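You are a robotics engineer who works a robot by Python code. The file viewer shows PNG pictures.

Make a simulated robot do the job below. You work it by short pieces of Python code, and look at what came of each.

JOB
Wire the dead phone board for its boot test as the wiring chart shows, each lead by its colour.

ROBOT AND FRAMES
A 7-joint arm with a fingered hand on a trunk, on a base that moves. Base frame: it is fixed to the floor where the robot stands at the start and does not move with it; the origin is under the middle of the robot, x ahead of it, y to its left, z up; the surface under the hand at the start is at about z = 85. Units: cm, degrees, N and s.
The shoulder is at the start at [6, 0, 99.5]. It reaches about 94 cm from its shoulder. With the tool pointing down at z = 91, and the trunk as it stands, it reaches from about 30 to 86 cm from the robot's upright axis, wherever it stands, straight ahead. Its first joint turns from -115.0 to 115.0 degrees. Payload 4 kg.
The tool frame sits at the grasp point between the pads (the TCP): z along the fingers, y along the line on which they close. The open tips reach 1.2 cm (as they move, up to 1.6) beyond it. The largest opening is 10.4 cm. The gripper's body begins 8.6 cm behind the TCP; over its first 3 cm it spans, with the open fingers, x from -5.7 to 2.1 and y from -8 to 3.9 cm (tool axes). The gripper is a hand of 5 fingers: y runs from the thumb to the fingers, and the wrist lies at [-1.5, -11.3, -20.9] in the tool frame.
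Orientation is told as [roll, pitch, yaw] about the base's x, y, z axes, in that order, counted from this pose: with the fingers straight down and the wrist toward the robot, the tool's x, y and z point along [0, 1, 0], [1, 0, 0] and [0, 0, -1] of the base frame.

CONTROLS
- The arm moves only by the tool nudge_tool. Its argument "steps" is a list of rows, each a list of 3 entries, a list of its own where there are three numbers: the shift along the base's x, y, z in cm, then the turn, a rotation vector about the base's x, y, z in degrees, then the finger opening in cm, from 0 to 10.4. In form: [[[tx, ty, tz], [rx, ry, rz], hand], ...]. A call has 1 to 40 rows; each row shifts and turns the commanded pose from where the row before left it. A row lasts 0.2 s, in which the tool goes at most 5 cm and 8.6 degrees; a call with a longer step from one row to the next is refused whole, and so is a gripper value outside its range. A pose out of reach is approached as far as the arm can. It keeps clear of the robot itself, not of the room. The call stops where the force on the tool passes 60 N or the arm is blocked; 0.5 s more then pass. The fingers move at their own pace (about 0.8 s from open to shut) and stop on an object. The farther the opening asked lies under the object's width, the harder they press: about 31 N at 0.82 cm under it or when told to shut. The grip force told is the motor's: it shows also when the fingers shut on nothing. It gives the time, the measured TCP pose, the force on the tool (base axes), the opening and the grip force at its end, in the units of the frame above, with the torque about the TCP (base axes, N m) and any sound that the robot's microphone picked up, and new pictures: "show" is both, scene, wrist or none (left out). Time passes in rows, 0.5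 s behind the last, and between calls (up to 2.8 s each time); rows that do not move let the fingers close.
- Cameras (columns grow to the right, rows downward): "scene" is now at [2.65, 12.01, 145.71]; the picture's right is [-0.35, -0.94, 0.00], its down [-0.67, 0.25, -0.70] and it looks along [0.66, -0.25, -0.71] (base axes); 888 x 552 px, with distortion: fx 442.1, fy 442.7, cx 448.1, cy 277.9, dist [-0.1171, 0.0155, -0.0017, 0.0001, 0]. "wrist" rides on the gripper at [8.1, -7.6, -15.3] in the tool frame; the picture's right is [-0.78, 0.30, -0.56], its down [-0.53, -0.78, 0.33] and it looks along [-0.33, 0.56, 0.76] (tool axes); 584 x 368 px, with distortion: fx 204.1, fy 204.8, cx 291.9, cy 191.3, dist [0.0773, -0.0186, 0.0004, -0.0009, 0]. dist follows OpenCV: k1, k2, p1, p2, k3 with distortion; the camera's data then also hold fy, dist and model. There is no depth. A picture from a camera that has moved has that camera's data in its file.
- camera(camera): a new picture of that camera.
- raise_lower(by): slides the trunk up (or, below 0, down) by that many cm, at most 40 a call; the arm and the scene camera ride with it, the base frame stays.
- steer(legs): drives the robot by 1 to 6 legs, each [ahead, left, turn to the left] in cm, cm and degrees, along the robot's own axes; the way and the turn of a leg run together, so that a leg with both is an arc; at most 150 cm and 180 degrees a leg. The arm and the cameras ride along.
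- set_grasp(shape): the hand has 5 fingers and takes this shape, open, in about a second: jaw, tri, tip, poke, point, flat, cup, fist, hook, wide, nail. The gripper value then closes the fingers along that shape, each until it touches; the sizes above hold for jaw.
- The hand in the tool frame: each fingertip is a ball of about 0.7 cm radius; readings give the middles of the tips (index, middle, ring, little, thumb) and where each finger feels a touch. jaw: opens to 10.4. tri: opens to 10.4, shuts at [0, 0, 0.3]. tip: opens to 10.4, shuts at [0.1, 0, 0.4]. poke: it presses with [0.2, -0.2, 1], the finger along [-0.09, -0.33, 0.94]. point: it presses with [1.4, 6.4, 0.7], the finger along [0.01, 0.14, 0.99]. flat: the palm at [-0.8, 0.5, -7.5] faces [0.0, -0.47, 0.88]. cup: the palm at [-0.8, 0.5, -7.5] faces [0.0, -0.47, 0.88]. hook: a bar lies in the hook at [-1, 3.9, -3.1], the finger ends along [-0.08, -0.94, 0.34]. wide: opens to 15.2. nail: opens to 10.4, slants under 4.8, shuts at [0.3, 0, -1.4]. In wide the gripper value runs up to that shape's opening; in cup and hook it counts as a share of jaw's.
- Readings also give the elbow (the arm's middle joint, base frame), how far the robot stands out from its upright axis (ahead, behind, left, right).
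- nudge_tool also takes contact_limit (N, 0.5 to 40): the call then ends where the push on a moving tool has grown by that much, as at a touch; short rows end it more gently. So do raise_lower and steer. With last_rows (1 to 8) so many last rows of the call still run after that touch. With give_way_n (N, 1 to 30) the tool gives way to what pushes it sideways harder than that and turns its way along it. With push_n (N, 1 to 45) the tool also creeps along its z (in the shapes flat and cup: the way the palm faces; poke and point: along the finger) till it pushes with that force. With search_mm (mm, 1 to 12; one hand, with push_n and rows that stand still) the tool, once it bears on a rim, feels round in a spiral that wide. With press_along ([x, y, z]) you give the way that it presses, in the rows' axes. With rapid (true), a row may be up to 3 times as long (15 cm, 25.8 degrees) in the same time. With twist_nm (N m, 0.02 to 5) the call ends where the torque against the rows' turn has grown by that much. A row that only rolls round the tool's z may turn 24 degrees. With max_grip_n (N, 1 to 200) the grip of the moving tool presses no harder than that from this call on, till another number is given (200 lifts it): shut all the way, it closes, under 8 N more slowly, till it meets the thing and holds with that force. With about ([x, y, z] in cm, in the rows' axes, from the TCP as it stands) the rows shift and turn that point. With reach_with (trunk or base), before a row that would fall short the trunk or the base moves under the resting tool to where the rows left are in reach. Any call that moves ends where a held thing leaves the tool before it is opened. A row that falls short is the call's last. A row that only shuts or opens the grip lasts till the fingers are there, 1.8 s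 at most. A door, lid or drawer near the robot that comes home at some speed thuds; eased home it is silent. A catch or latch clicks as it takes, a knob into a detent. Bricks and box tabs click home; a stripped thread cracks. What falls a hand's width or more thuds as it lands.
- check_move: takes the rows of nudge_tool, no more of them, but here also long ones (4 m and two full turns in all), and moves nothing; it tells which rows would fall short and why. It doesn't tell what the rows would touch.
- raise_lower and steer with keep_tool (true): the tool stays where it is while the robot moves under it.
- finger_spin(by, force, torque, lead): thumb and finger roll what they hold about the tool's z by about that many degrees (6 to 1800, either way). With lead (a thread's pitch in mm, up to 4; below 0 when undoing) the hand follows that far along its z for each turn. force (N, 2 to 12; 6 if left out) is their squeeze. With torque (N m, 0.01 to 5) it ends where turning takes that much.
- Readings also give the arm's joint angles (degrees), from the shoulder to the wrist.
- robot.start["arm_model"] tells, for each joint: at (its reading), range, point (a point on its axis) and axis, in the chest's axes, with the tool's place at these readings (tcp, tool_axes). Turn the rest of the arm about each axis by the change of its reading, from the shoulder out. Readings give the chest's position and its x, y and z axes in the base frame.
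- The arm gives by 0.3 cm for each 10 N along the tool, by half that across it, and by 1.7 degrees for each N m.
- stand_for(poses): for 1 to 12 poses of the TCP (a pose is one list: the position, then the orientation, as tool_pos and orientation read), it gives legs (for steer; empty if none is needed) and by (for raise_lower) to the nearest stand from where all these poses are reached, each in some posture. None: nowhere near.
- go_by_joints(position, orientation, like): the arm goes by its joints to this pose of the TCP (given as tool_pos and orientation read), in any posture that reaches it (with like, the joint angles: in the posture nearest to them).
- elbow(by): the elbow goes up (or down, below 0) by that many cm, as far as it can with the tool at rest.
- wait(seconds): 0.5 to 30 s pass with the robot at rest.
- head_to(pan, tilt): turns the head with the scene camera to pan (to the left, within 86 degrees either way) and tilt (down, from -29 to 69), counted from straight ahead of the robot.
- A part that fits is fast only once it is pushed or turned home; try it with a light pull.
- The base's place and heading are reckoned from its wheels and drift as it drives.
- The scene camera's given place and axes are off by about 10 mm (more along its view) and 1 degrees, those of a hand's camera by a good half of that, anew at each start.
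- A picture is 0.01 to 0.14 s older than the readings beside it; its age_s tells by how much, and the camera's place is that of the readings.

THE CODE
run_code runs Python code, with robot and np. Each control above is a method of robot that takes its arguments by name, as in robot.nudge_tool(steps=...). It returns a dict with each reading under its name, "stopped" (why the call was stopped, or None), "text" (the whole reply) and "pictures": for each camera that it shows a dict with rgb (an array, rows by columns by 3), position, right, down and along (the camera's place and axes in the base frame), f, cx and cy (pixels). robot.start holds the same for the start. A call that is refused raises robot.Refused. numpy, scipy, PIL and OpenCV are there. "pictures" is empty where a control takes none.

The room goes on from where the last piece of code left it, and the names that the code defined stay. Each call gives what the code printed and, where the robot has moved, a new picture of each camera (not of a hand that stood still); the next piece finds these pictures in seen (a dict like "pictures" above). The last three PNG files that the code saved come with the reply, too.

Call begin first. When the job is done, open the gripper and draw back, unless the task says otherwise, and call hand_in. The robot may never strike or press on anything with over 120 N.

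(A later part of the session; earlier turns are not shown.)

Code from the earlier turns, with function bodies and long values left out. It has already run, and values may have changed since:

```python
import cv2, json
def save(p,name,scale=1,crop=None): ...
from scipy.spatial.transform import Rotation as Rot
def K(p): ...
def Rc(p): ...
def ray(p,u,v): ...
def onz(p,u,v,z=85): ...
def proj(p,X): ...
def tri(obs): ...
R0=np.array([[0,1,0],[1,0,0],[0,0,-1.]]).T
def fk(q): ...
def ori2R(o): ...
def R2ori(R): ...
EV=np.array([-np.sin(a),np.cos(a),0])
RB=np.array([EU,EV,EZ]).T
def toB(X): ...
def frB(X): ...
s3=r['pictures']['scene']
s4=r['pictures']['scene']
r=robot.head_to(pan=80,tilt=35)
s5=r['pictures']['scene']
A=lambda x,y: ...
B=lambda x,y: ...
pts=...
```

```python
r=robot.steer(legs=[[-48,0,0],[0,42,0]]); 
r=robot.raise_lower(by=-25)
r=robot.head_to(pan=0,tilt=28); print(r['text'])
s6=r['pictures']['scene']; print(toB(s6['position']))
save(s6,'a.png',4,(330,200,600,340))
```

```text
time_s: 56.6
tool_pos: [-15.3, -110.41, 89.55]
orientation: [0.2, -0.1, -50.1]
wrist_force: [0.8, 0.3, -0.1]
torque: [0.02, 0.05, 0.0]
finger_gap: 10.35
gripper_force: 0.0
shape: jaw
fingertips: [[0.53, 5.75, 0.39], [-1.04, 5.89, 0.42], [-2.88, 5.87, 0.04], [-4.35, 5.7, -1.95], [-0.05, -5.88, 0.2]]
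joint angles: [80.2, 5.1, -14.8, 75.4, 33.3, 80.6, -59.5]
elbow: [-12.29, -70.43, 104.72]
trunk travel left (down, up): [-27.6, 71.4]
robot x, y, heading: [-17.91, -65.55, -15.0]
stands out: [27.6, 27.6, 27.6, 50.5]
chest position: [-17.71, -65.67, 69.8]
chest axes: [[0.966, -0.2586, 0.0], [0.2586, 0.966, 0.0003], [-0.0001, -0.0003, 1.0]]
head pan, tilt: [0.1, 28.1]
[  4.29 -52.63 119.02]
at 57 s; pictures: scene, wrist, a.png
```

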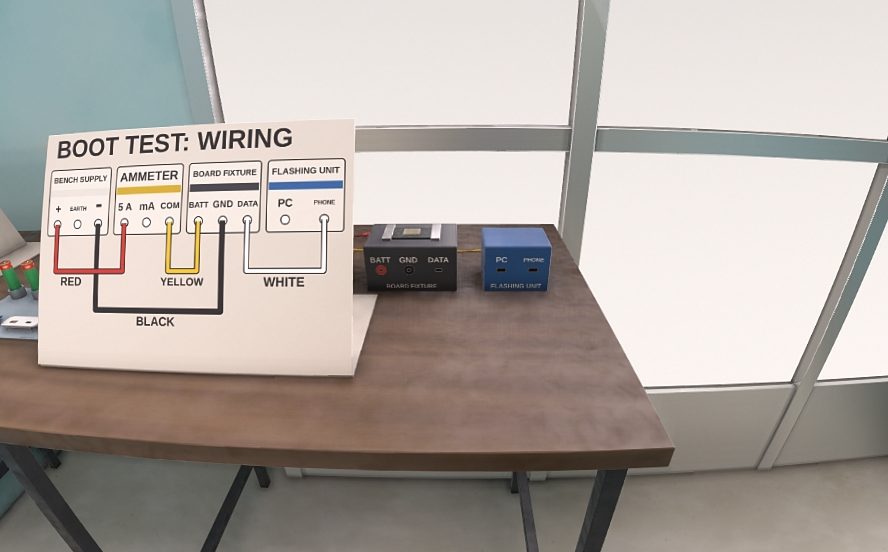

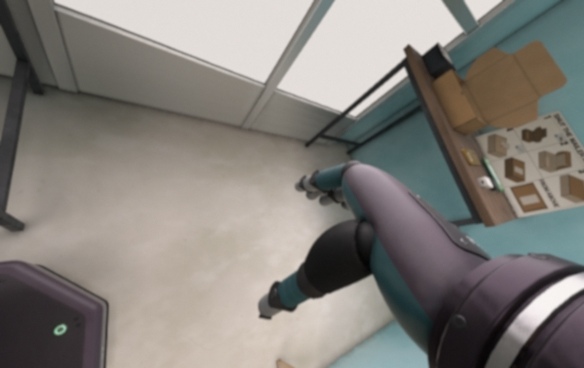

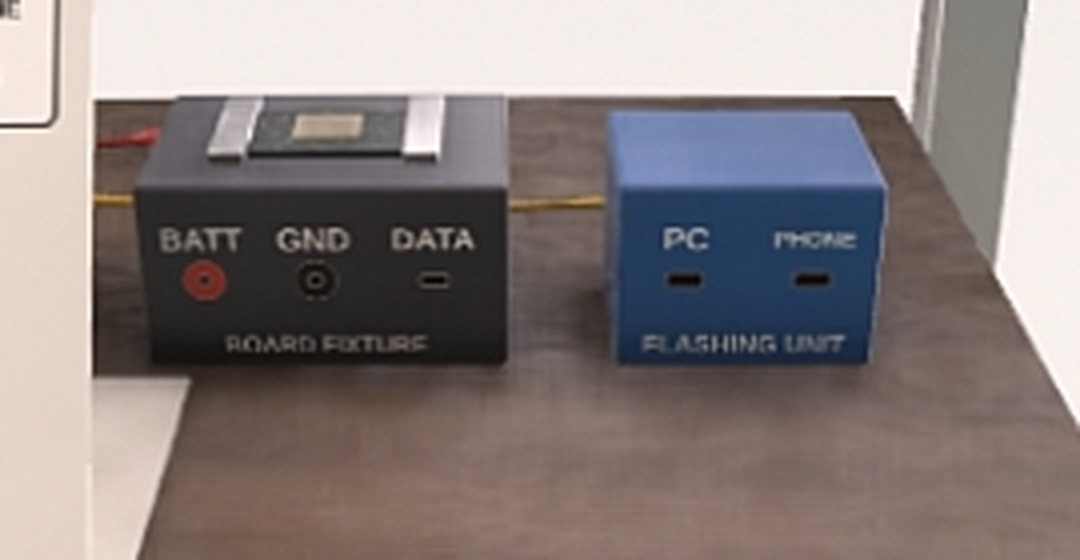

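```python
r=robot.raise_lower(by=40)
for sh in ['tri','tip','nail']:
    r=robot.set_grasp(shape=sh); print(sh,'open',r['finger_gap'],r['fingertips'])
    for g in [3,1,0]:
        r=robot.nudge_tool(steps=[[[0,0,0],[0,0,0],g]]); print(sh,g,r['finger_gap'],r['fingertips'])
r=robot.set_grasp(shape='jaw')
r=robot.steer(legs=[[-10,25,0],[0,0,-90]]); print(r['text'])
r=robot.head_to(pan=-85,tilt=35); save(r['pictures']['scene'],'a.png')
r=robot.head_to(pan=-50,tilt=35);
```

```text
tri open 10.22 [[0.82, 5.79, 0.35], [-0.85, 5.87, 0.46], [-2.49, -0.78, -4.92], [-3.72, -0.88, -5.56], [-0.05, -5.88, 0.2]]
tri 3 3.04 [[0.85, 2.18, 0.38], [-0.8, 2.21, 0.42], [-2.51, -0.63, -5.5], [-3.57, -0.86, -6.28], [0.07, -2.27, 0.34]]
tri 1 1.04 [[0.91, 1.19, 0.42], [-0.93, 1.11, 0.47], [-2.48, -0.71, -5.67], [-3.57, -0.86, -6.28], [-0.06, -1.28, 0.31]]
tri 0 0.01 [[0.99, 0.11, 0.28], [-0.87, 0.08, 0.18], [-2.59, -0.62, -5.78], [-3.68, -0.78, -6.5], [0.03, 0.35, -0.06]]
tip open 9.54 [[0.19, 5.46, 0.38], [-0.91, -0.59, -4.41], [-2.3, -0.85, -5.83], [-3.54, -0.84, -6.38], [-0.08, -5.73, 0.22]]
tip 3 2.88 [[-0.07, 2.08, 0.41], [-0.85, -0.43, -4.68], [-2.53, -0.76, -5.5], [-3.66, -0.96, -6.27], [0.01, -2.25, 0.28]]
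tip 1 1.04 [[0.08, 1.05, 0.48], [-0.88, -0.28, -4.7], [-2.51, -0.69, -5.62], [-3.73, -0.82, -6.17], [0.01, -1.29, 0.3]]
tip 0 0.01 [[0.18, 0.43, 0.41], [-0.93, -0.26, -5.09], [-2.48, -0.7, -5.89], [-3.64, -0.83, -6.57], [-0.47, -0.2, 0.22]]
nail open 9.59 [[0.04, 5.47, 0.37], [-0.91, -0.32, -4.9], [-2.48, -0.86, -5.83], [-3.63, -0.73, -6.29], [-0.19, -5.33, 0.27]]
nail 3 2.83 [[0.2, 2.09, -1.27], [-0.9, -0.43, -4.73], [-2.47, -0.76, -5.49], [-3.53, -0.74, -6.22], [0.22, -2.19, -1.44]]
nail 1 1.02 [[0.36, 1.11, -1.41], [-0.9, -0.43, -4.73], [-2.47, -0.76, -5.49], [-3.62, -0.77, -6.15], [0.31, -1.32, -1.55]]
nail 0 0.03 [[0.38, 0.24, -1.37], [-0.92, -0.29, -4.9], [-2.47, -0.76, -5.87], [-3.63, -0.78, -6.43], [0.29, -0.59, -1.51]]
time_s: 85.5
tool_pos: [-65.58, -42.46, 129.62]
orientation: [0.1, 0.0, -139.2]
wrist_force: [1.1, 0.5, -0.8]
torque: [-0.01, 0.02, 0.01]
finger_gap: 9.82
gripper_force: 0.0
shape: jaw
fingertips: [[0.62, 5.58, 0.45], [-1.06, 5.98, 0.42], [-2.82, 5.91, -0.01], [-4.23, 5.41, -1.72], [0.07, -5.96, 0.17]]
joint angles: [79.7, 5.2, -15.5, 74.5, 33.4, 81.3, -59.2]
elbow: [-25.53, -45.21, 144.07]
trunk travel left (down, up): [-67.3, 31.7]
robot x, y, heading: [-20.65, -39.14, -104.2]
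stands out: [27.6, 27.6, 27.6, 50.3]
chest position: [-20.86, -39.49, 109.34]
chest axes: [[-0.2447, -0.9696, 0.0], [0.9696, -0.2447, 0.0003], [-0.0003, 0.0001, 1.0]]
head pan, tilt: [0.0, 28.1]
at 89 s; pictures: scene, wrist, a.png
```

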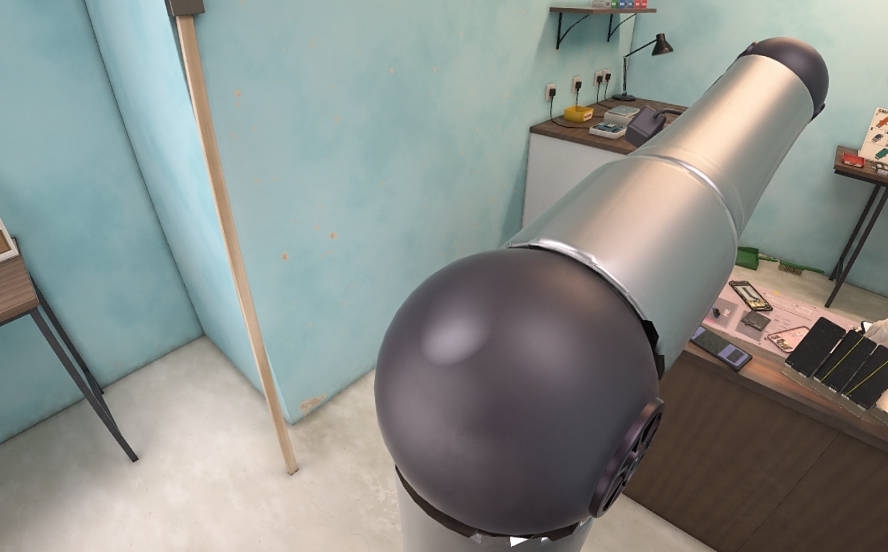

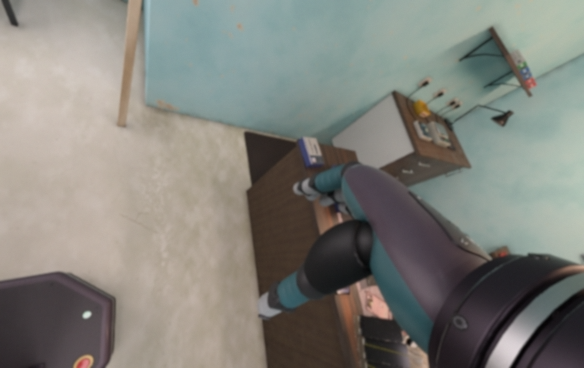

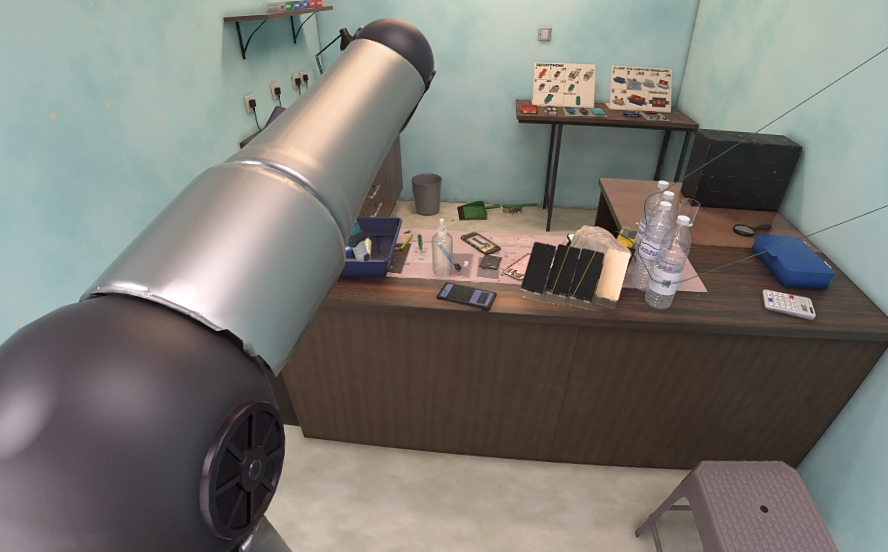

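```python
s7=r['pictures']['scene']
r=robot.steer(legs=[[0,0,89.2]]); 
x,y,h=r['robot x, y, heading']; print(toB([x,y,0]),h)
cur=toB([x,y,0])
r=robot.steer(legs=[[float(0-cur[0]),float(-36-cur[1]),0]]); x,y,h=r['robot x, y, heading']; print(toB([x,y,0]),h)
ST={'r':r}
def upd(r):
    ST['r']=r; return r
def pose(r=None):
    r=r or ST['r']; return toB(r['tool_pos']), RB.T@ori2R(r['orientation'])
def RBt(yaw=0,tilt=0,roll=0):
    # bench-frame tool axes; tilt lifts tool x (about tool y), roll about the horizontal x, yaw about z
    R=R0.copy()
    R=Rot.from_rotvec([np.radians(tilt),0,0]).as_matrix()@R
    R=Rot.from_rotvec([0,np.radians(roll),0]).as_matrix()@R
    return Rot.from_rotvec([0,0,np.radians(yaw)]).as_matrix()@R
GRIP={'g':10.4}
def rows(dp,drv,g,sp=3.5,sr=6.5):
    n=int(max(1,np.ceil(np.linalg.norm(dp)/sp),np.ceil(np.linalg.norm(drv)/sr)))
    return [[list(map(float,RB@np.array(dp)/n)),list(map(float,RB@np.array(drv)/n)),float(g)] for i in range(n)]
def brief(r):
    p,R=pose(r)
    extra=[l for l in r['text'].split('\n') if not any(l.startswith(k) for k in ['time_s','tool_pos','orientation','wrist_force','torque:','finger_gap','gripper_force','shape','fingertips','joint angles','elbow','trunk travel','robot x','stands out','chest','head pan'])]
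    print('p',p,'F',toB(r['wrist_force']),'T',toB(r['torque']),'gap',r['finger_gap'],'gf',r['gripper_force'],'q',np.round(r['joint angles']).astype(int),'stop',r['stopped'],extra)
def plan(p=None,R=None,g=None,sp=3.5,sr=6.5):
    p0,Rr=pose()
    dp=np.zeros(3) if p is None else np.array(p,float)-p0
    drv=np.zeros(3) if R is None else Rot.from_matrix(R@Rr.T).as_rotvec(degrees=True)
    return rows(dp,drv,GRIP['g'] if g is None else g,sp,sr)
def go(p=None,R=None,g=None,sp=3.5,sr=6.5,quiet=False,**kw):
    if g is not None: GRIP['g']=g
    st=plan(p,R,None,sp,sr)
    while st:
        r=upd(robot.nudge_tool(steps=st[:40],**kw)); st=st[40:]
        if r['stopped']: break
    if not quiet: brief(r)
    return r
def rel(dp=(0,0,0),drv=(0,0,0),g=None,sp=3.5,sr=6.5,quiet=False,**kw):
    if g is not None: GRIP['g']=g
    r=upd(robot.nudge_tool(steps=rows(np.array(dp,float),np.array(drv,float),GRIP['g'],sp,sr),**kw))
    if not quiet: brief(r)
    return r
def snap(c):
    r=robot.camera(camera=c); p=r['pictures'][c]; p['r']=r if 'tool_pos' in r else ST['r']; return p
print(RBt(-90,30)); print(pose())
r=upd(robot.head_to(pan=0,tilt=45))
print(robot.camera(camera='wrist').keys())
print(robot.check_move(steps=plan([35,-45,125],RBt(0)))['text'])
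```

```text
[ -9.74 -43.22   0.  ] -13.2
[ -0.78 -36.24   0.  ] -13.3
[[ 0.87  0.    0.5 ]
 [ 0.   -1.    0.  ]
 [ 0.5   0.   -0.87]]
(array([ 14.45, -78.55, 129.54]), array([[ 0.55,  0.83,  0.  ],
       [ 0.83, -0.55,  0.  ],
       [ 0.  ,  0.  , -1.  ]]))
dict_keys(['stopped', 'text', 'taken', 'pictures'])
every row is in reach
fingertips at the last pose, as now bent (base frame): [[27.8, -53.2, 124.7], [27.6, -55.0, 124.7], [27.2, -56.6, 125.1], [26.3, -57.8, 126.8], [16.5, -50.7, 124.9]]
at 96 s; pictures: scene, wrist
```

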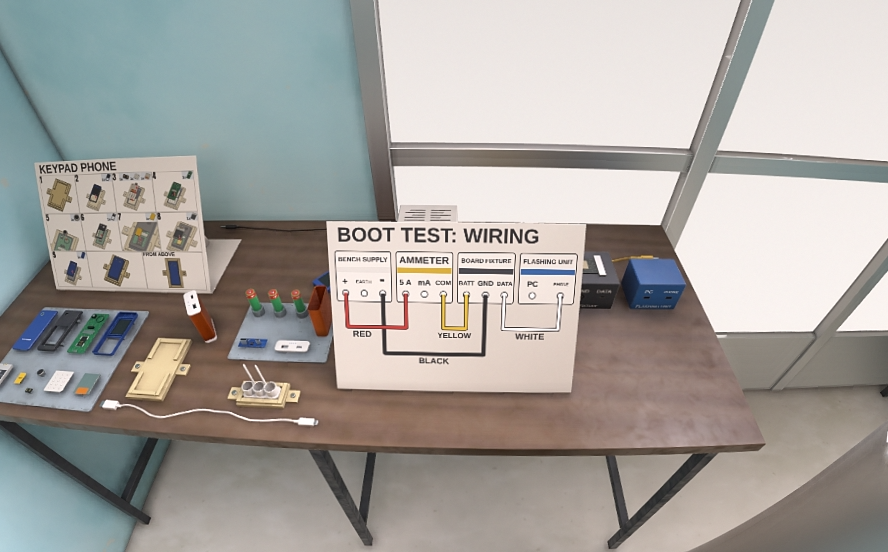

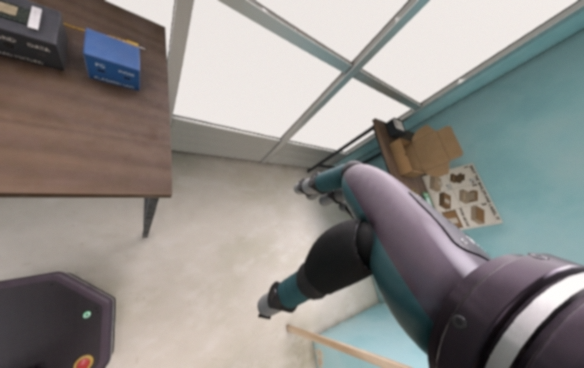

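```python
CS=[]
for pan,tilt in [(0,45),(-25,45),(25,45),(0,30),(0,60),(-20,58),(20,33)]:
    r=upd(robot.head_to(pan=pan,tilt=tilt)); p=snap('scene'); CS.append(p)
r=upd(robot.head_to(pan=-5,tilt=48))
r=upd(robot.set_grasp(shape='tip')); GRIP['g']=1.5
CW=[]
go([40,-45,122],RBt(0)); CW.append(snap('wrist'))
go([42,-35,114],RBt(-30,10)); CW.append(snap('wrist'))
go([42,-28,114],RBt(-60,25)); CW.append(snap('wrist'))
go([42,-28,112],RBt(-90,30)); CW.append(snap('wrist'))
def sheet(ims,name,cols=2,scale=1):
    ims=[np.asarray(i['rgb'] if isinstance(i,dict) else i).astype(np.uint8) for i in ims]
    h=max(i.shape[0] for i in ims);w=max(i.shape[1] for i in ims);n=len(ims);rr=(n+cols-1)//cols
    o=np.zeros((rr*h,cols*w,3),np.uint8)
    for k,i in enumerate(ims): o[k//cols*h:k//cols*h+i.shape[0],k%cols*w:k%cols*w+i.shape[1]]=i
    save(o,name,scale)
sheet(CW,'a.png')
```

```text
p [ 39.9  -45.15 122.02] F [-0.15  0.17 -0.6 ] T [-0.02  0.03 -0.01] gap 1.36 gf 0.1 q [ 40 -16  10 106  22  58 -34] stop None ["joints allow a turn about the tool's z of: [0.0, -110.0]"]
p [ 40.82 -41.77 119.39] F [-0.37  0.21  0.4 ] T [-0.03  0.02  0.01] gap 1.3 gf 0.1 q [ 27 -18   7 112  13  49 -12] stop None ["out of reach, approached as far as the arm can: row 2 (row 2: the arm would meet the robot's body; short by 0.9 cm and 2.0 degrees)", "joints allow a turn about the tool's z of: [0.0, -130.0]"]
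p [ 40.83 -41.76 119.39] F [-0.21 -0.37 -0.2 ] T [-0.01 -0.02  0.  ] gap 1.3 gf 0.1 q [ 27 -18   7 112  13  49 -12] stop None ['out of reach, approached as far as the arm can: row 1 (row 1: joint 2 at its end (1 is at the shoulder); short by 1.6 cm and 6.0 degrees)', "joints allow a turn about the tool's z of: [0.0, -130.0]"]
p [ 40.83 -41.76 119.4 ] F [-0.15  0.17 -0.7 ] T [ 0.04 -0.02 -0.01] gap 1.3 gf 0.0 q [ 27 -18   7 112  13  49 -12] stop None ['out of reach, approached as far as the arm can: row 1 (row 1: joint 2 at its end (1 is at the shoulder); short by 1.2 cm and 6.0 degrees)', "joints allow a turn about the tool's z of: [0.0, -130.0]"]
at 113 s; pictures: scene, wrist, a.png
```

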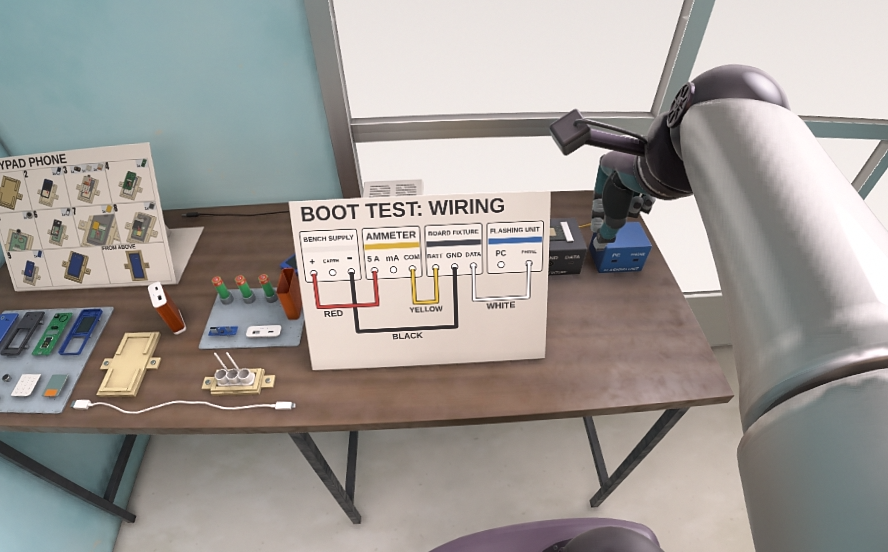

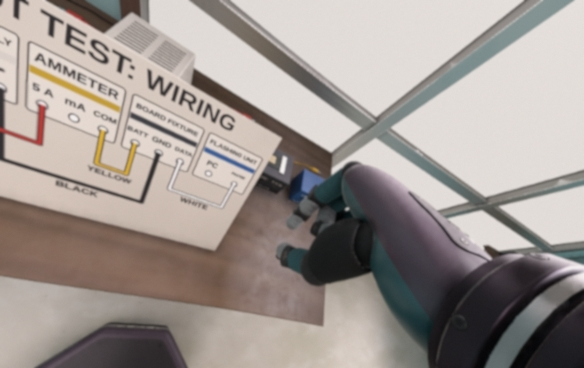

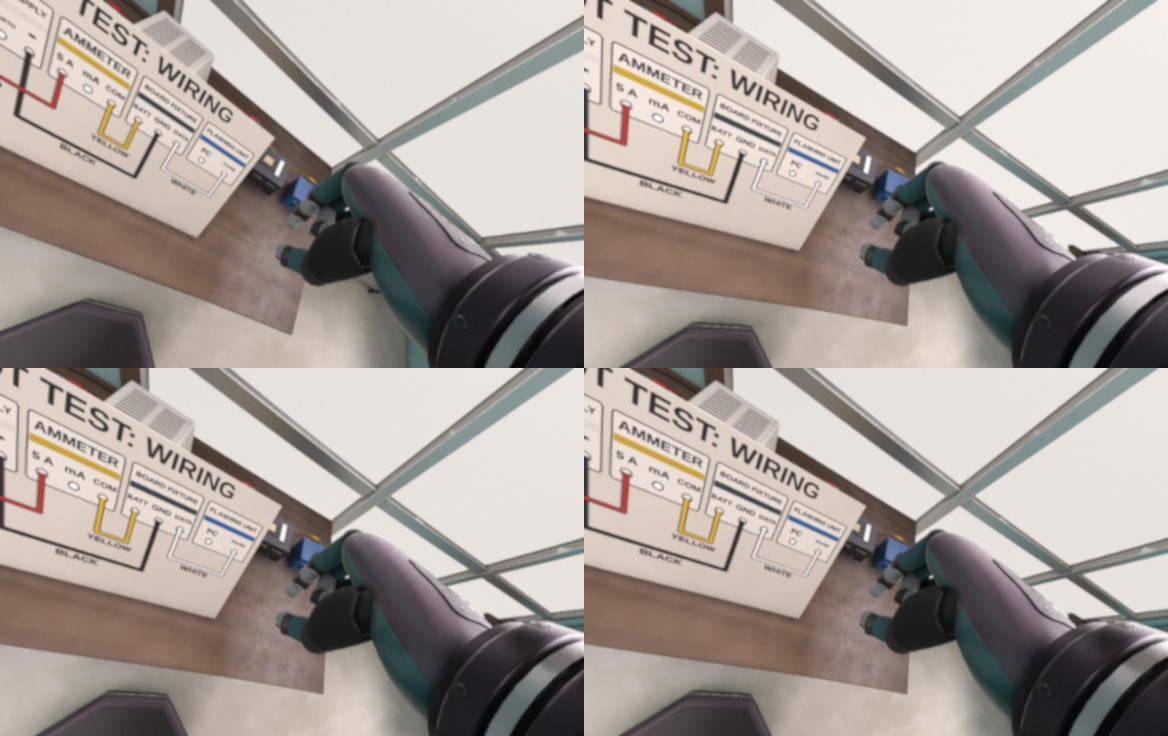

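```python
def ok(p=None,R=None):
    t=robot.check_move(steps=plan(p,R)[:40])['text']
    good=t.startswith('every row')
    if not good: print('CHECK:',t.split('\nfingertips')[0])
    return good
def cgo(p=None,R=None,**kw):
    if not ok(p,R): raise RuntimeError('not in reach')
    return go(p,R,**kw)
r=upd(robot.steer(legs=[[-15,0,0]])); print(toB(list(r['robot x, y, heading'][:2])+[0]),r['robot x, y, heading'][2])
CS=[]
for pan,tilt in [(0,42),(-25,42),(25,42),(0,25),(0,58),(-20,55),(20,30)]:
    r=upd(robot.head_to(pan=pan,tilt=tilt)); p=snap('scene'); CS.append(p)
r=upd(robot.head_to(pan=0,tilt=42))
CW=[]
for p,R in [([42,-42,118],RBt(0)),([44,-32,112],RBt(-30,10)),([44,-28,112],RBt(-60,25)),([44,-28,110],RBt(-90,30)),([42,-20,110],RBt(-90,45)),([42,-30,118],RBt(-110,30)),([42,-25,112],RBt(-70,20,-20)),([42,-25,112],RBt(-20,-15,-20)),([44,-15,120],RBt(-45,0,0))]:
    if ok(p,R):
        go(p,R); CW.append(snap('wrist'))
sheet(CW,'a.png',3,0.8)
```

```text
[-15.69 -36.6    0.  ] -13.3
p [ 42.25 -41.87 117.93] F [ 0.22 -0.04 -0.8 ] T [ 0.01 -0.02 -0.02] gap 1.3 gf 0.0 q [ 22  10  13  88   5  46 -11] stop None ["joints allow a turn about the tool's z of: [120.0, -110.0]"]
p [ 44.03 -31.75 112.04] F [ 0.03 -0.51  0.  ] T [-0.02  0.01  0.  ] gap 1.3 gf 0.0 q [ -3  14   5  95 -27  40  58] stop None ["joints allow a turn about the tool's z of: [100.0, -170.0]"]
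p [ 44.04 -28.2  111.98] F [ 0.59 -0.26  0.6 ] T [0.03 0.03 0.  ] gap 1.3 gf 0.1 q [-19  14  -2  98 -45  46 113] stop None ["joints allow a turn about the tool's z of: [110.0, -50.0]"]
p [ 43.87 -27.98 110.15] F [0.09 0.44 0.2 ] T [ 0.    0.   -0.01] gap 1.3 gf 0.0 q [-28  23  -6  90 -48  67 145] stop None ["joints allow a turn about the tool's z of: [100.0, -90.0]"]
p [ 41.99 -19.94 109.87] F [-0.7 -0.5 -0.4] T [-0.03  0.02  0.02] gap 1.3 gf 0.0 q [-40  25  -4  95 -60  68 171] stop None ["joints allow a turn about the tool's z of: [100.0, -100.0]"]
p [ 42.3  -29.79 117.98] F [ 0.23 -0.46 -0.1 ] T [-0.03  0.01  0.03] gap 1.3 gf 0.0 q [-29  25  -7  75 -42  90 147] stop None ["joints allow a turn about the tool's z of: [80.0, -110.0]"]
p [ 41.68 -25.4  112.05] F [0.84 0.33 0.  ] T [ 0.01  0.01 -0.01] gap 1.3 gf 0.1 q [-35  22  -4  94 -63  72 132] stop None ["joints allow a turn about the tool's z of: [120.0, -80.0]"]
p [ 42.22 -24.89 111.87] F [-0.36 -0.2  -0.1 ] T [-0.01  0.02 -0.03] gap 1.3 gf 0.1 q [-30  18  -1  98 -68  56  85] stop None ["joints allow a turn about the tool's z of: [110.0, -180.0]"]
p [ 43.92 -15.05 119.96] F [-0.14 -0.24  0.7 ] T [-0.02  0.03 -0.02] gap 1.3 gf 0.1 q [-29  30   3  58 -38  84  80] stop None ["joints allow a turn about the tool's z of: [30.0, -160.0]"]
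at 141 s; pictures: scene, wrist, a.png
```

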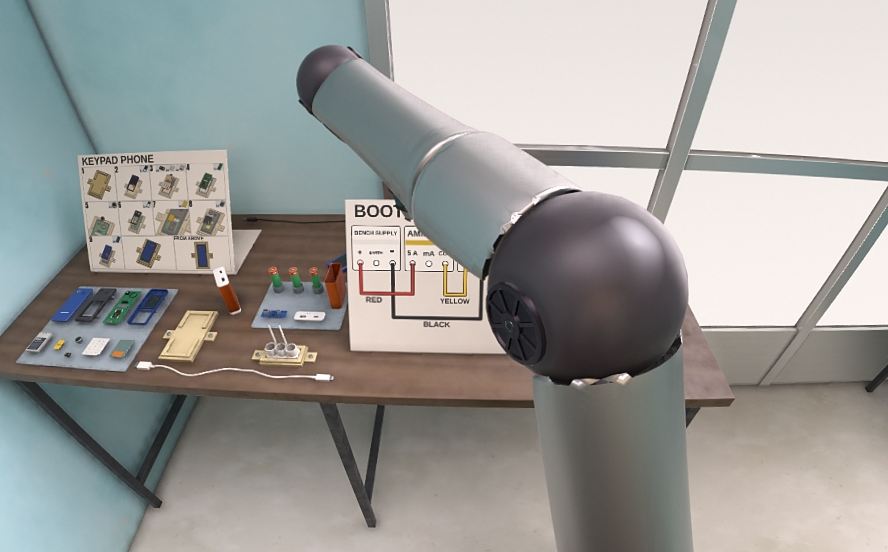

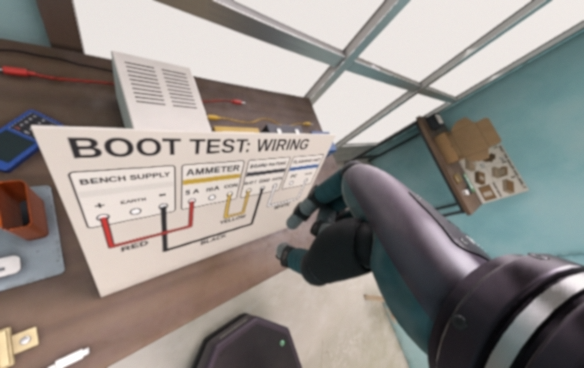

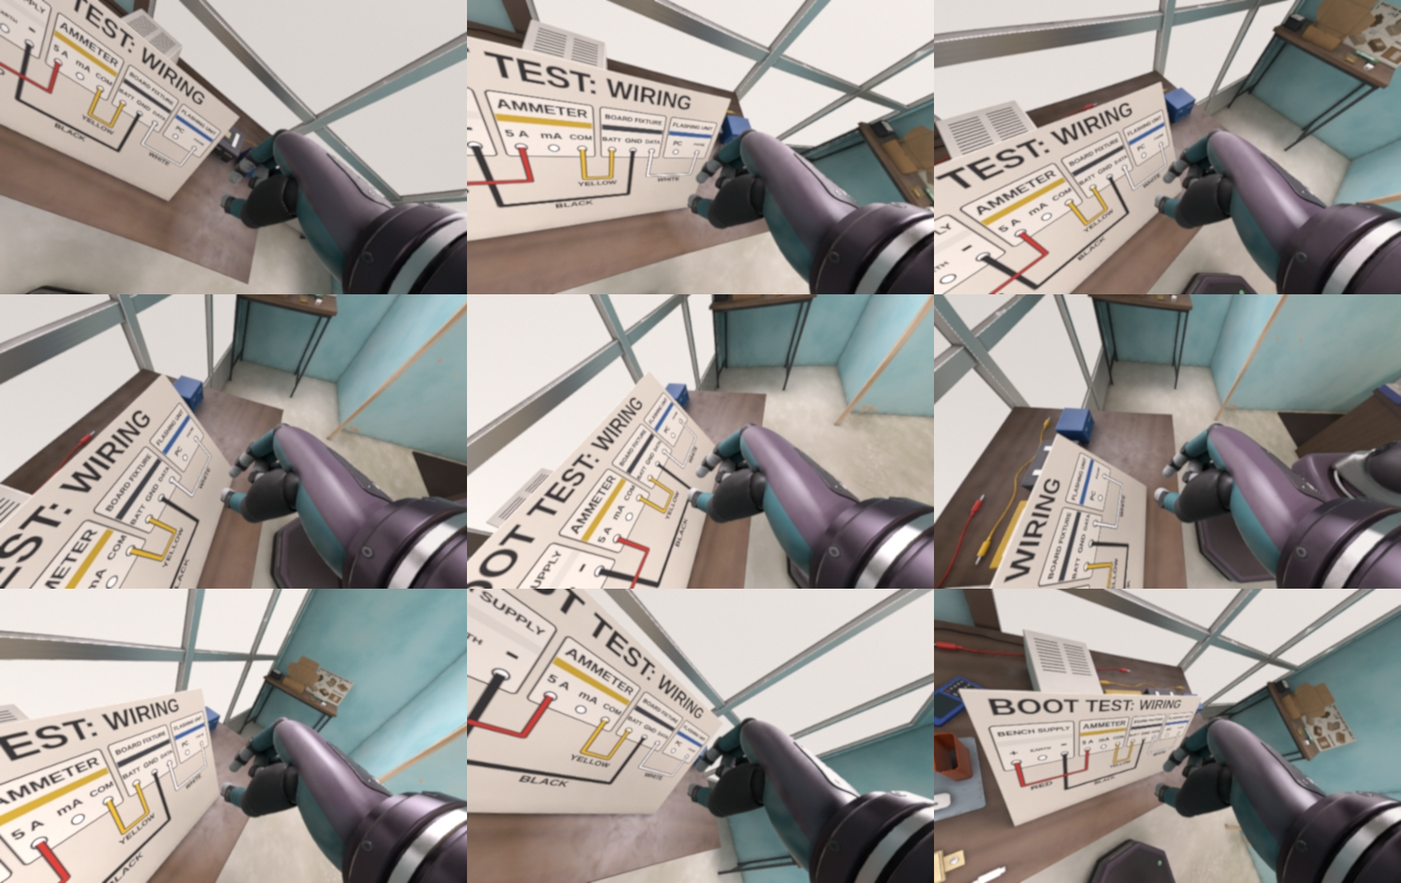

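```python
from scipy.optimize import least_squares
def rectify(p,O,ex,ey,w,h,s):
    xs,ys=np.meshgrid((np.arange(int(w*s))+.5)/s,(np.arange(int(h*s))+.5)/s)
    X=O+xs[...,None]*ex+ys[...,None]*ey
    c=(X.reshape(-1,3)-p['position'])@Rc(p)
    uv=projc(p,c).reshape(*xs.shape,2).astype(np.float32)
    H,W=p['rgb'].shape[:2]
    m=(uv[...,0]>2)&(uv[...,0]<W-3)&(uv[...,1]>2)&(uv[...,1]<H-3)&(c[:,2]>1).reshape(xs.shape)&(np.hypot(c[:,0],c[:,1])<1.8*c[:,2]).reshape(xs.shape)
    im=cv2.remap(np.asarray(p['rgb']).astype(np.uint8),uv[...,0],uv[...,1],cv2.INTER_CUBIC); im[~m]=0
    return im,m,uv
def projc(p,c):
    x=c[:,0]/c[:,2];y=c[:,1]/c[:,2];k1,k2,p1,p2,k3=p['dist'];r2=x*x+y*y;d=1+k1*r2+k2*r2**2+k3*r2**3
    return np.c_[p['f']*(x*d+2*p1*x*y+p2*(r2+2*x*x))+p['cx'],p['fy']*(y*d+p1*(r2+2*y*y)+2*p2*x*y)+p['cy']]
def proj(p,X):
    return projc(p,(np.atleast_2d(np.array(X,float))-p['position'])@Rc(p))
# template from s6
cor=np.array([[49.5,134.5],[355,119],[355,376],[38,364.5]])
nc=cv2.undistortPointsIter(cor[:,None].astype(float),K(s6),np.array(s6['dist'],float),None,None,(3,100,1e-9))[:,0]
CWd,CHt,S=42.,29.7,12
Hm=cv2.getPerspectiveTransform(np.float32([[0,0],[CWd,0],[CWd,CHt],[0,CHt]]),np.float32(nc))
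xs,ys=np.meshgrid((np.arange(int(CWd*S))+.5)/S,(np.arange(int(CHt*S))+.5)/S)
c=np.c_[xs.ravel(),ys.ravel(),np.ones(xs.size)]@Hm.T
uv=projc(s6,c).reshape(*xs.shape,2).astype(np.float32)
TPL=cv2.remap(np.asarray(s6['rgb']).astype(np.uint8),uv[...,0],uv[...,1],cv2.INTER_CUBIC)
O=frB([59.3,-0.3,110.8]); ex=-EV; ey=frB([-0.5,0,-0.866])
sheet([TPL]+[rectify(p,O,ex,ey,CWd,CHt,S)[0] for p in CS[:2]+CW],'a.png',4,0.7)
```

```text
at 141 s; pictures: a.png
```

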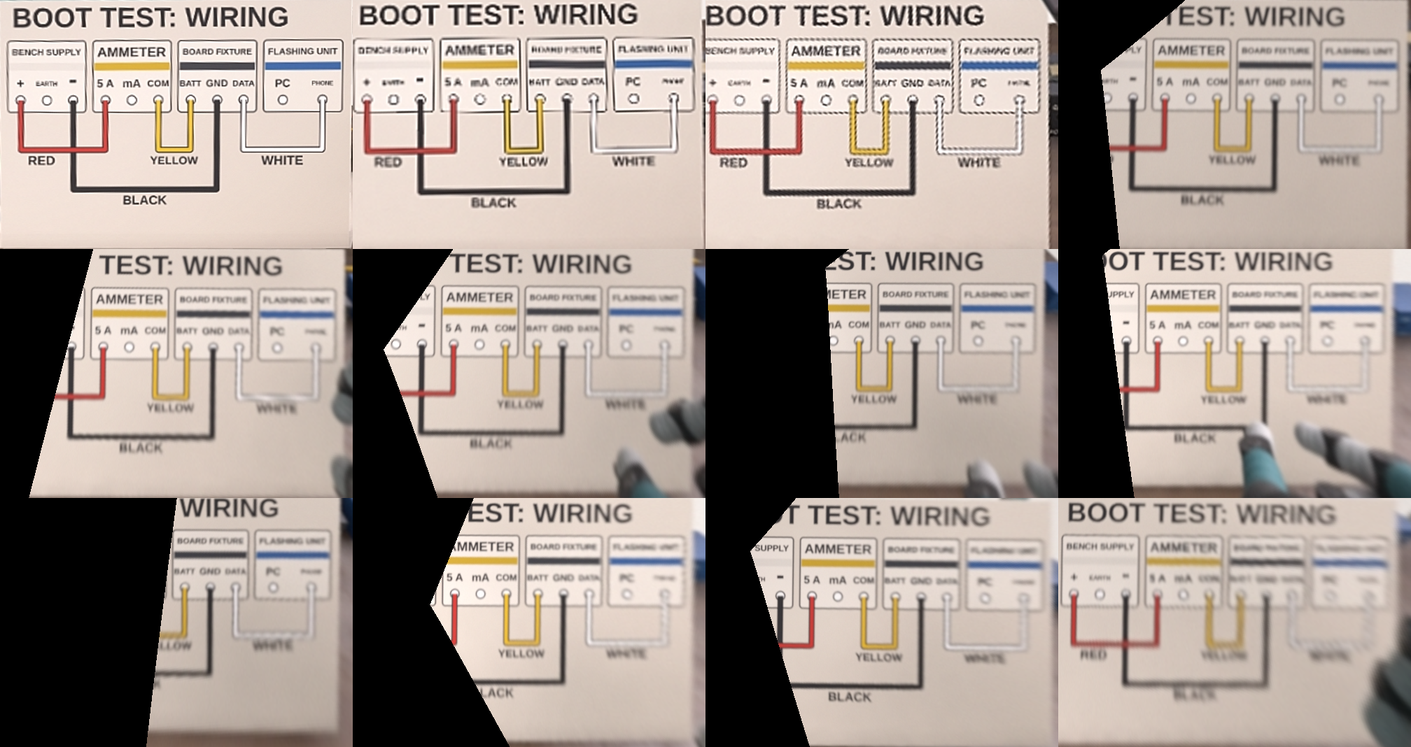

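```python
gray=lambda im:cv2.cvtColor(np.ascontiguousarray(im),cv2.COLOR_RGB2GRAY).astype(np.float32)
TG=cv2.GaussianBlur(gray(TPL),(0,0),1.3)
hs=20
feat=[(x,y) for y in range(22,300,24) for x in range(24,485,24)]
def good(x,y):
    t=TG[y-hs:y+hs+1,x-hs:x+hs+1]; gy,gx=np.gradient(t)
    return np.linalg.eigvalsh([[np.mean(gx*gx),np.mean(gx*gy)],[np.mean(gx*gy),np.mean(gy*gy)]])[0]>25
feat=[f for f in feat if good(*f)]; print(len(feat))
def subpk(cm):
    _,mx,_,(x,y)=cv2.minMaxLoc(cm)
    if x in(0,cm.shape[1]-1) or y in(0,cm.shape[0]-1): return None
    dx=.5*(cm[y,x-1]-cm[y,x+1])/(cm[y,x-1]-2*cm[y,x]+cm[y,x+1]);dy=.5*(cm[y-1,x]-cm[y+1,x])/(cm[y-1,x]-2*cm[y,x]+cm[y+1,x])
    return x+dx,y+dy,mx
def match(p,O,ex,ey,sr=18):
    pad=40
    im,m,uv=rectify(p,O-ex*pad/S-ey*pad/S,ex,ey,CWd+2*pad/S,CHt+2*pad/S,S); g=cv2.GaussianBlur(gray(im),(0,0),0.8); out=[]
    for x,y in feat:
        X,Y=x+pad,y+pad
        if not m[Y-hs-4:Y+hs+5,X-hs-4:X+hs+5].all(): continue
        k=subpk(cv2.matchTemplate(g[Y-hs-sr:Y+hs+sr+1,X-hs-sr:X+hs+sr+1],TG[y-hs:y+hs+1,x-hs:x+hs+1],cv2.TM_CCOEFF_NORMED))
        if k is None or k[2]<0.85: continue
        px=(x+.5+k[0]-sr)/S;py=(y+.5+k[1]-sr)/S
        out.append([(x+.5)/S,(y+.5)/S,*proj(p,O+px*ex+py*ey)[0]])
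    return np.array(out).reshape(-1,4)
def corr(p,c):
    q=dict(p);R=Rc(p); u,_,vt=np.linalg.svd(R);R=u@vt
    q['position']=np.array(p['position'])+R@c[:3]; R=R@Rot.from_rotvec(np.radians(c[3:6])).as_matrix()
    q['right'],q['down'],q['along']=R.T; return q
Rch=np.array([ex,ey,np.cross(ex,ey)]).T
def chart(x):
    R=Rch@Rot.from_rotvec(np.radians(x[3:6])).as_matrix()
    return O+x[:3],R[:,0]*(1+x[6]),R[:,1]*(1+x[7])+R[:,0]*x[8]
def resid(x,full=False):
    o,e1,e2=chart(x);res=[]
    for L,Ms,c in((CW,MW,x[9:15]),(CS,MS,x[15:21])):
        for p,M in zip(L,Ms):
            w=1+x[21]*(M[:,:1]-21)/21+x[22]*(M[:,1:2]-10)/21
            res.append((proj(corr(p,c),o+21*e1+10*e2+((M[:,:1]-21)*e1+(M[:,1:2]-10)*e2)/w)-M[:,2:]))
    if full: return res
    return np.r_[np.concatenate(res).ravel(),x[9:15]*2,x[15:21]*1,x[21:23]*100]
x=np.zeros(23)
for it in range(2):
    o,e1,e2=chart(x)
    MW=[match(corr(p,x[9:15]),o,e1,e2,18 if it==0 else 6) for p in CW];MS=[match(corr(p,x[15:21]),o,e1,e2,18 if it==0 else 6) for p in CS]
    x=least_squares(resid,x,loss='soft_l1',f_scale=0.7).x
    print(np.round(x,3))
for rr in resid(x,True): print(len(rr),rr.mean(0),rr.std(0))
XC=x.copy()
o,e1,e2=chart(x); print(toB(o),toB(o+42*e1),toB(o+29.7*e2),toB(o+42*e1+29.7*e2))
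```

```text
168
[ 1.11  0.05  0.73 -0.17  0.49  0.38  0.    0.01  0.01  0.02 -0.64 -0.81  0.21  0.81  0.15  0.09  0.05  1.45  0.66  0.01  0.54  0.   -0.01]
[ 1.11  0.06  0.73 -0.14  0.5   0.38  0.    0.01  0.01  0.01 -0.63 -0.81  0.23  0.83  0.15  0.08  0.06  1.45  0.67  0.02  0.54  0.   -0.01]
117 [-0.17  0.4 ] [0.17 0.18]
112 [0.23 0.09] [0.17 0.15]
113 [-0.16 -0.31] [0.1  0.15]
82 [0.38 0.52] [0.14 0.17]
113 [-0.22 -0.01] [0.1  0.12]
53 [ 0.06 -0.36] [0.12 0.2 ]
89 [-0.49  0.12] [0.11 0.2 ]
110 [-0.03 -0.66] [0.23 0.25]
135 [0.44 0.13] [0.12 0.13]
166 [0.01 0.02] [0.08 0.11]
168 [ 0.05 -0.07] [0.05 0.07]
168 [-0.02  0.07] [0.06 0.08]
168 [ 0.03 -0.03] [0.07 0.11]
166 [-0.02  0.04] [0.08 0.12]
167 [-0.04 -0.03] [0.05 0.09]
168 [-0.01  0.01] [0.07 0.08]
[ 60.36   0.04 111.53] [ 59.91 -42.02 111.47] [45.3   0.08 85.59] [ 44.84 -41.98  85.53]
at 141 s; pictures: none, as the robot has not moved
```

```python
TB={'t':np.zeros(3)}
def camB(p,c):
    q=corr(p,XC[9:15] if c=='wrist' else XC[15:21])
    q['position']=toB(q['position'])
    for k in('right','down','along'): q[k]=toB(q[k])
    return q
def snap(c):
    r=robot.camera(camera=c); p=camB(r['pictures'][c],c); p['tool']=pose(); return p
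def where():
    x,y,h=ST['r']['robot x, y, heading']; return toB([x,y,0])[:2],h+15
def drive(u,v,h=0,**kw):
    c,hh=where(); d=np.array([u,v])-c; a=np.radians(hh)
    leg=[float(d[0]*np.cos(a)+d[1]*np.sin(a)),float(-d[0]*np.sin(a)+d[1]*np.cos(a)),float(h-hh)]
    r=upd(robot.steer(legs=[leg],**kw)); print('base',where(),r['stopped']); return r
go([44,-35,125],RBt(0,0,10))
drive(0,-36)
r=upd(robot.set_grasp(shape='jaw')); GRIP['g']=5
cgo([65,-21,121],RBt(0,0,30))
w=snap('wrist')
```

```text
p [ 43.81 -34.98 124.98] F [-0.46 -0.23 -0.1 ] T [ 0.01 -0.02  0.  ] gap 1.3 gf 0.1 q [11 19 13 64 -6 71  3] stop None ["joints allow a turn about the tool's z of: [80.0, -80.0]"]
base (array([  0.1 , -36.42]), -0.40000000000000036) None
CHECK: would fall short: row 5 (row 5: joint 4 at its end (1 is at the shoulder); short by 0.7 cm and 1.0 degrees; the last pose is in reach with the trunk moved by 15.0 cm; with reach_with the robot looks for a place from which the rows are in reach)
Traceback (most recent call last):
  File "code18", line 19, in <module>
    cgo([65,-21,121],RBt(0,0,30))
    ~~~^^^^^^^^^^^^^^^^^^^^^^^^^^
  File "code15", line 8, in cgo
    if not ok(p,R): raise RuntimeError('not in reach')
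                    ^^^^^^^^^^^^^^^^^^^^^^^^^^^^^^^^^^
RuntimeError: not in reach
at 146 s; pictures: scene, wrist
```

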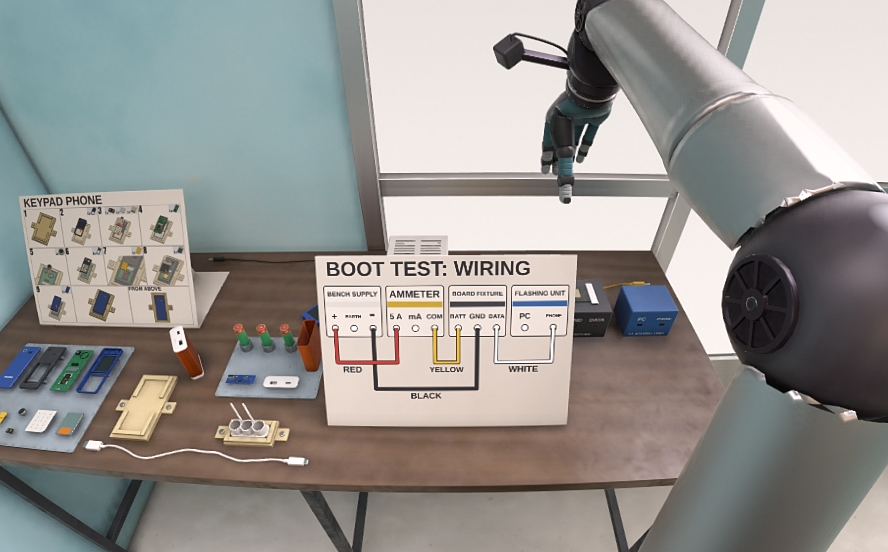

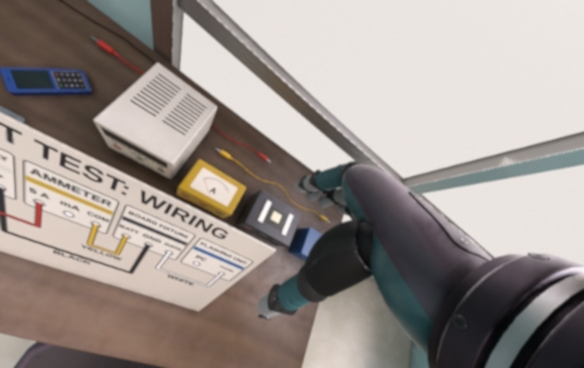

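```python
r=upd(robot.raise_lower(by=8))
drive(8,-36)
cgo([72,-24,120],RBt(0,0,35))
w=snap('wrist'); save(w,'a.png',2)
```

```text
base (array([  7.9, -35.6]), 0.3000000000000007) None
p [ 71.94 -23.83 120.3 ] F [ 0.24  0.27 -0.2 ] T [-0.05 -0.01  0.02] gap 4.99 gf 0.1 q [ -6  50  13  34 -10  95  13] stop None ["joints allow a turn about the tool's z of: [40.0, -50.0]"]
at 152 s; pictures: scene, wrist, a.png
```

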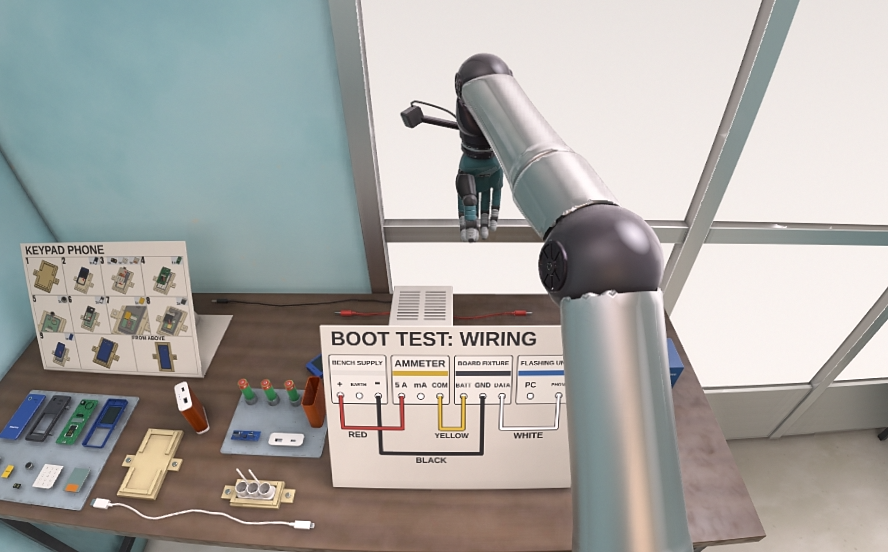

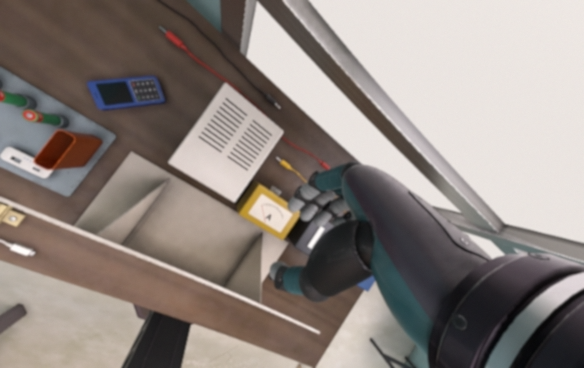

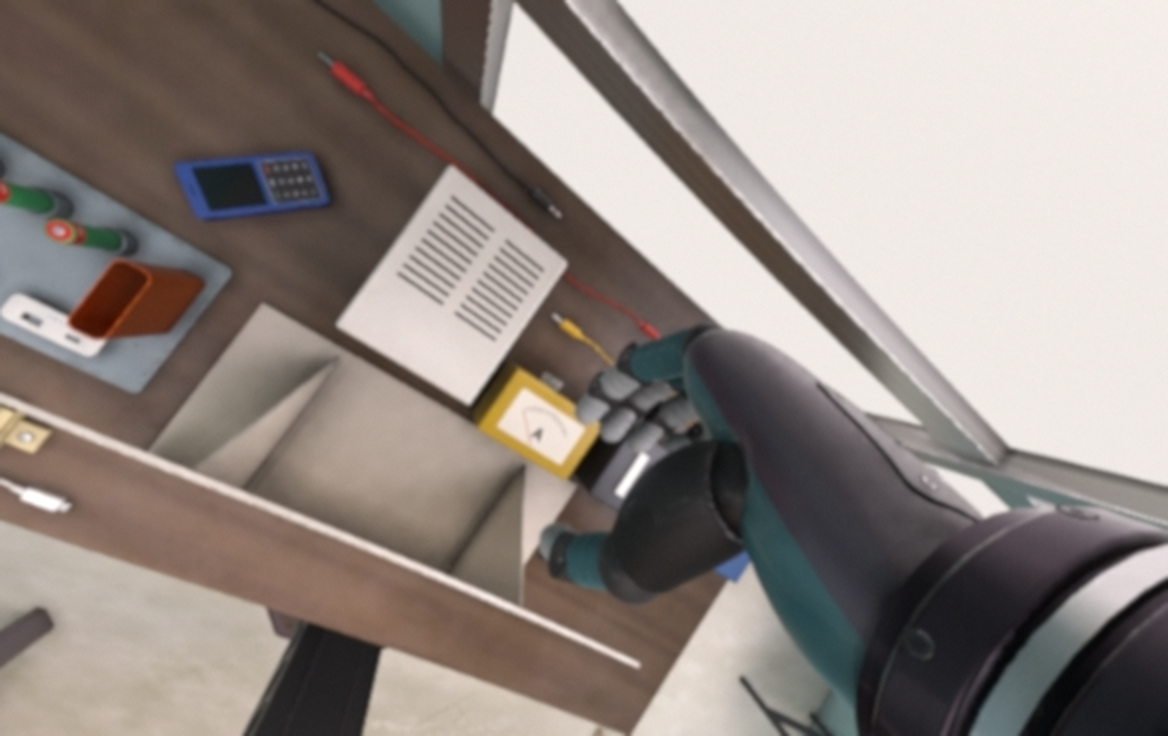

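```python
def locchart(p,o,e1,e2,srs=(18,6)):
    for sr in srs:
        M=match(p,o,e1,e2,sr)
        cen=o+21*e1+15*e2
        def mk(y):
            R=Rot.from_rotvec([0,0,np.radians(y[3])]).as_matrix(); return cen+R@(o-cen)+y[:3],R@e1,R@e2
        def f(y):
            a,b,c=mk(y); return (proj(p,a+M[:,:1]*b+M[:,1:2]*c)-M[:,2:]).ravel()
        s=least_squares(f,np.zeros(4),loss='soft_l1',f_scale=.3); o,e1,e2=mk(s.x)
    print('n',len(M),'rms',np.std(s.fun)); return o,e1,e2
o,e1,e2=[toB(a) for a in chart(XC)]
sc=snap('scene')
CH0=locchart(sc,o,e1,e2); print(CH0); SC0=sc
o,e1,e2=CH0
nb=np.cross(e1,e2); nb/=np.linalg.norm(nb); nb*=np.sign(nb[0]); dn=e2/np.linalg.norm(e2); print(nb,dn)
Rg=np.array([np.cross(nb,dn),nb,dn]).T
gp=o+21*e1+nb*0.15
cgo(gp-dn*4,Rg,g=4)
go(gp+dn*4.0,Rg,contact_limit=4)
```

```text
n 160 rms 0.1693960112154299
(array([ 60.04,   0.  , 111.54]), array([-0.01, -1.  , -0.  ]), array([-0.51,  0.  , -0.87]))
[ 0.86 -0.01 -0.5 ] [-0.5   0.   -0.86]
p [ 61.84 -21.25 114.53] F [ 0.   0.  -0.5] T [ 0.02 -0.04  0.01] gap 3.89 gf 0.0 q [-6 29 13 78 -9 68 21] stop None ["joints allow a turn about the tool's z of: [80.0, -120.0]"]
p [ 58.07 -21.01 108.1 ] F [0.61 0.06 0.2 ] T [-0.03  0.   -0.02] gap 3.89 gf 0.0 q [ -7  27  13  92 -10  55  24] stop None ["joints allow a turn about the tool's z of: [100.0, -140.0]"]
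at 157 s; pictures: scene, wrist
```

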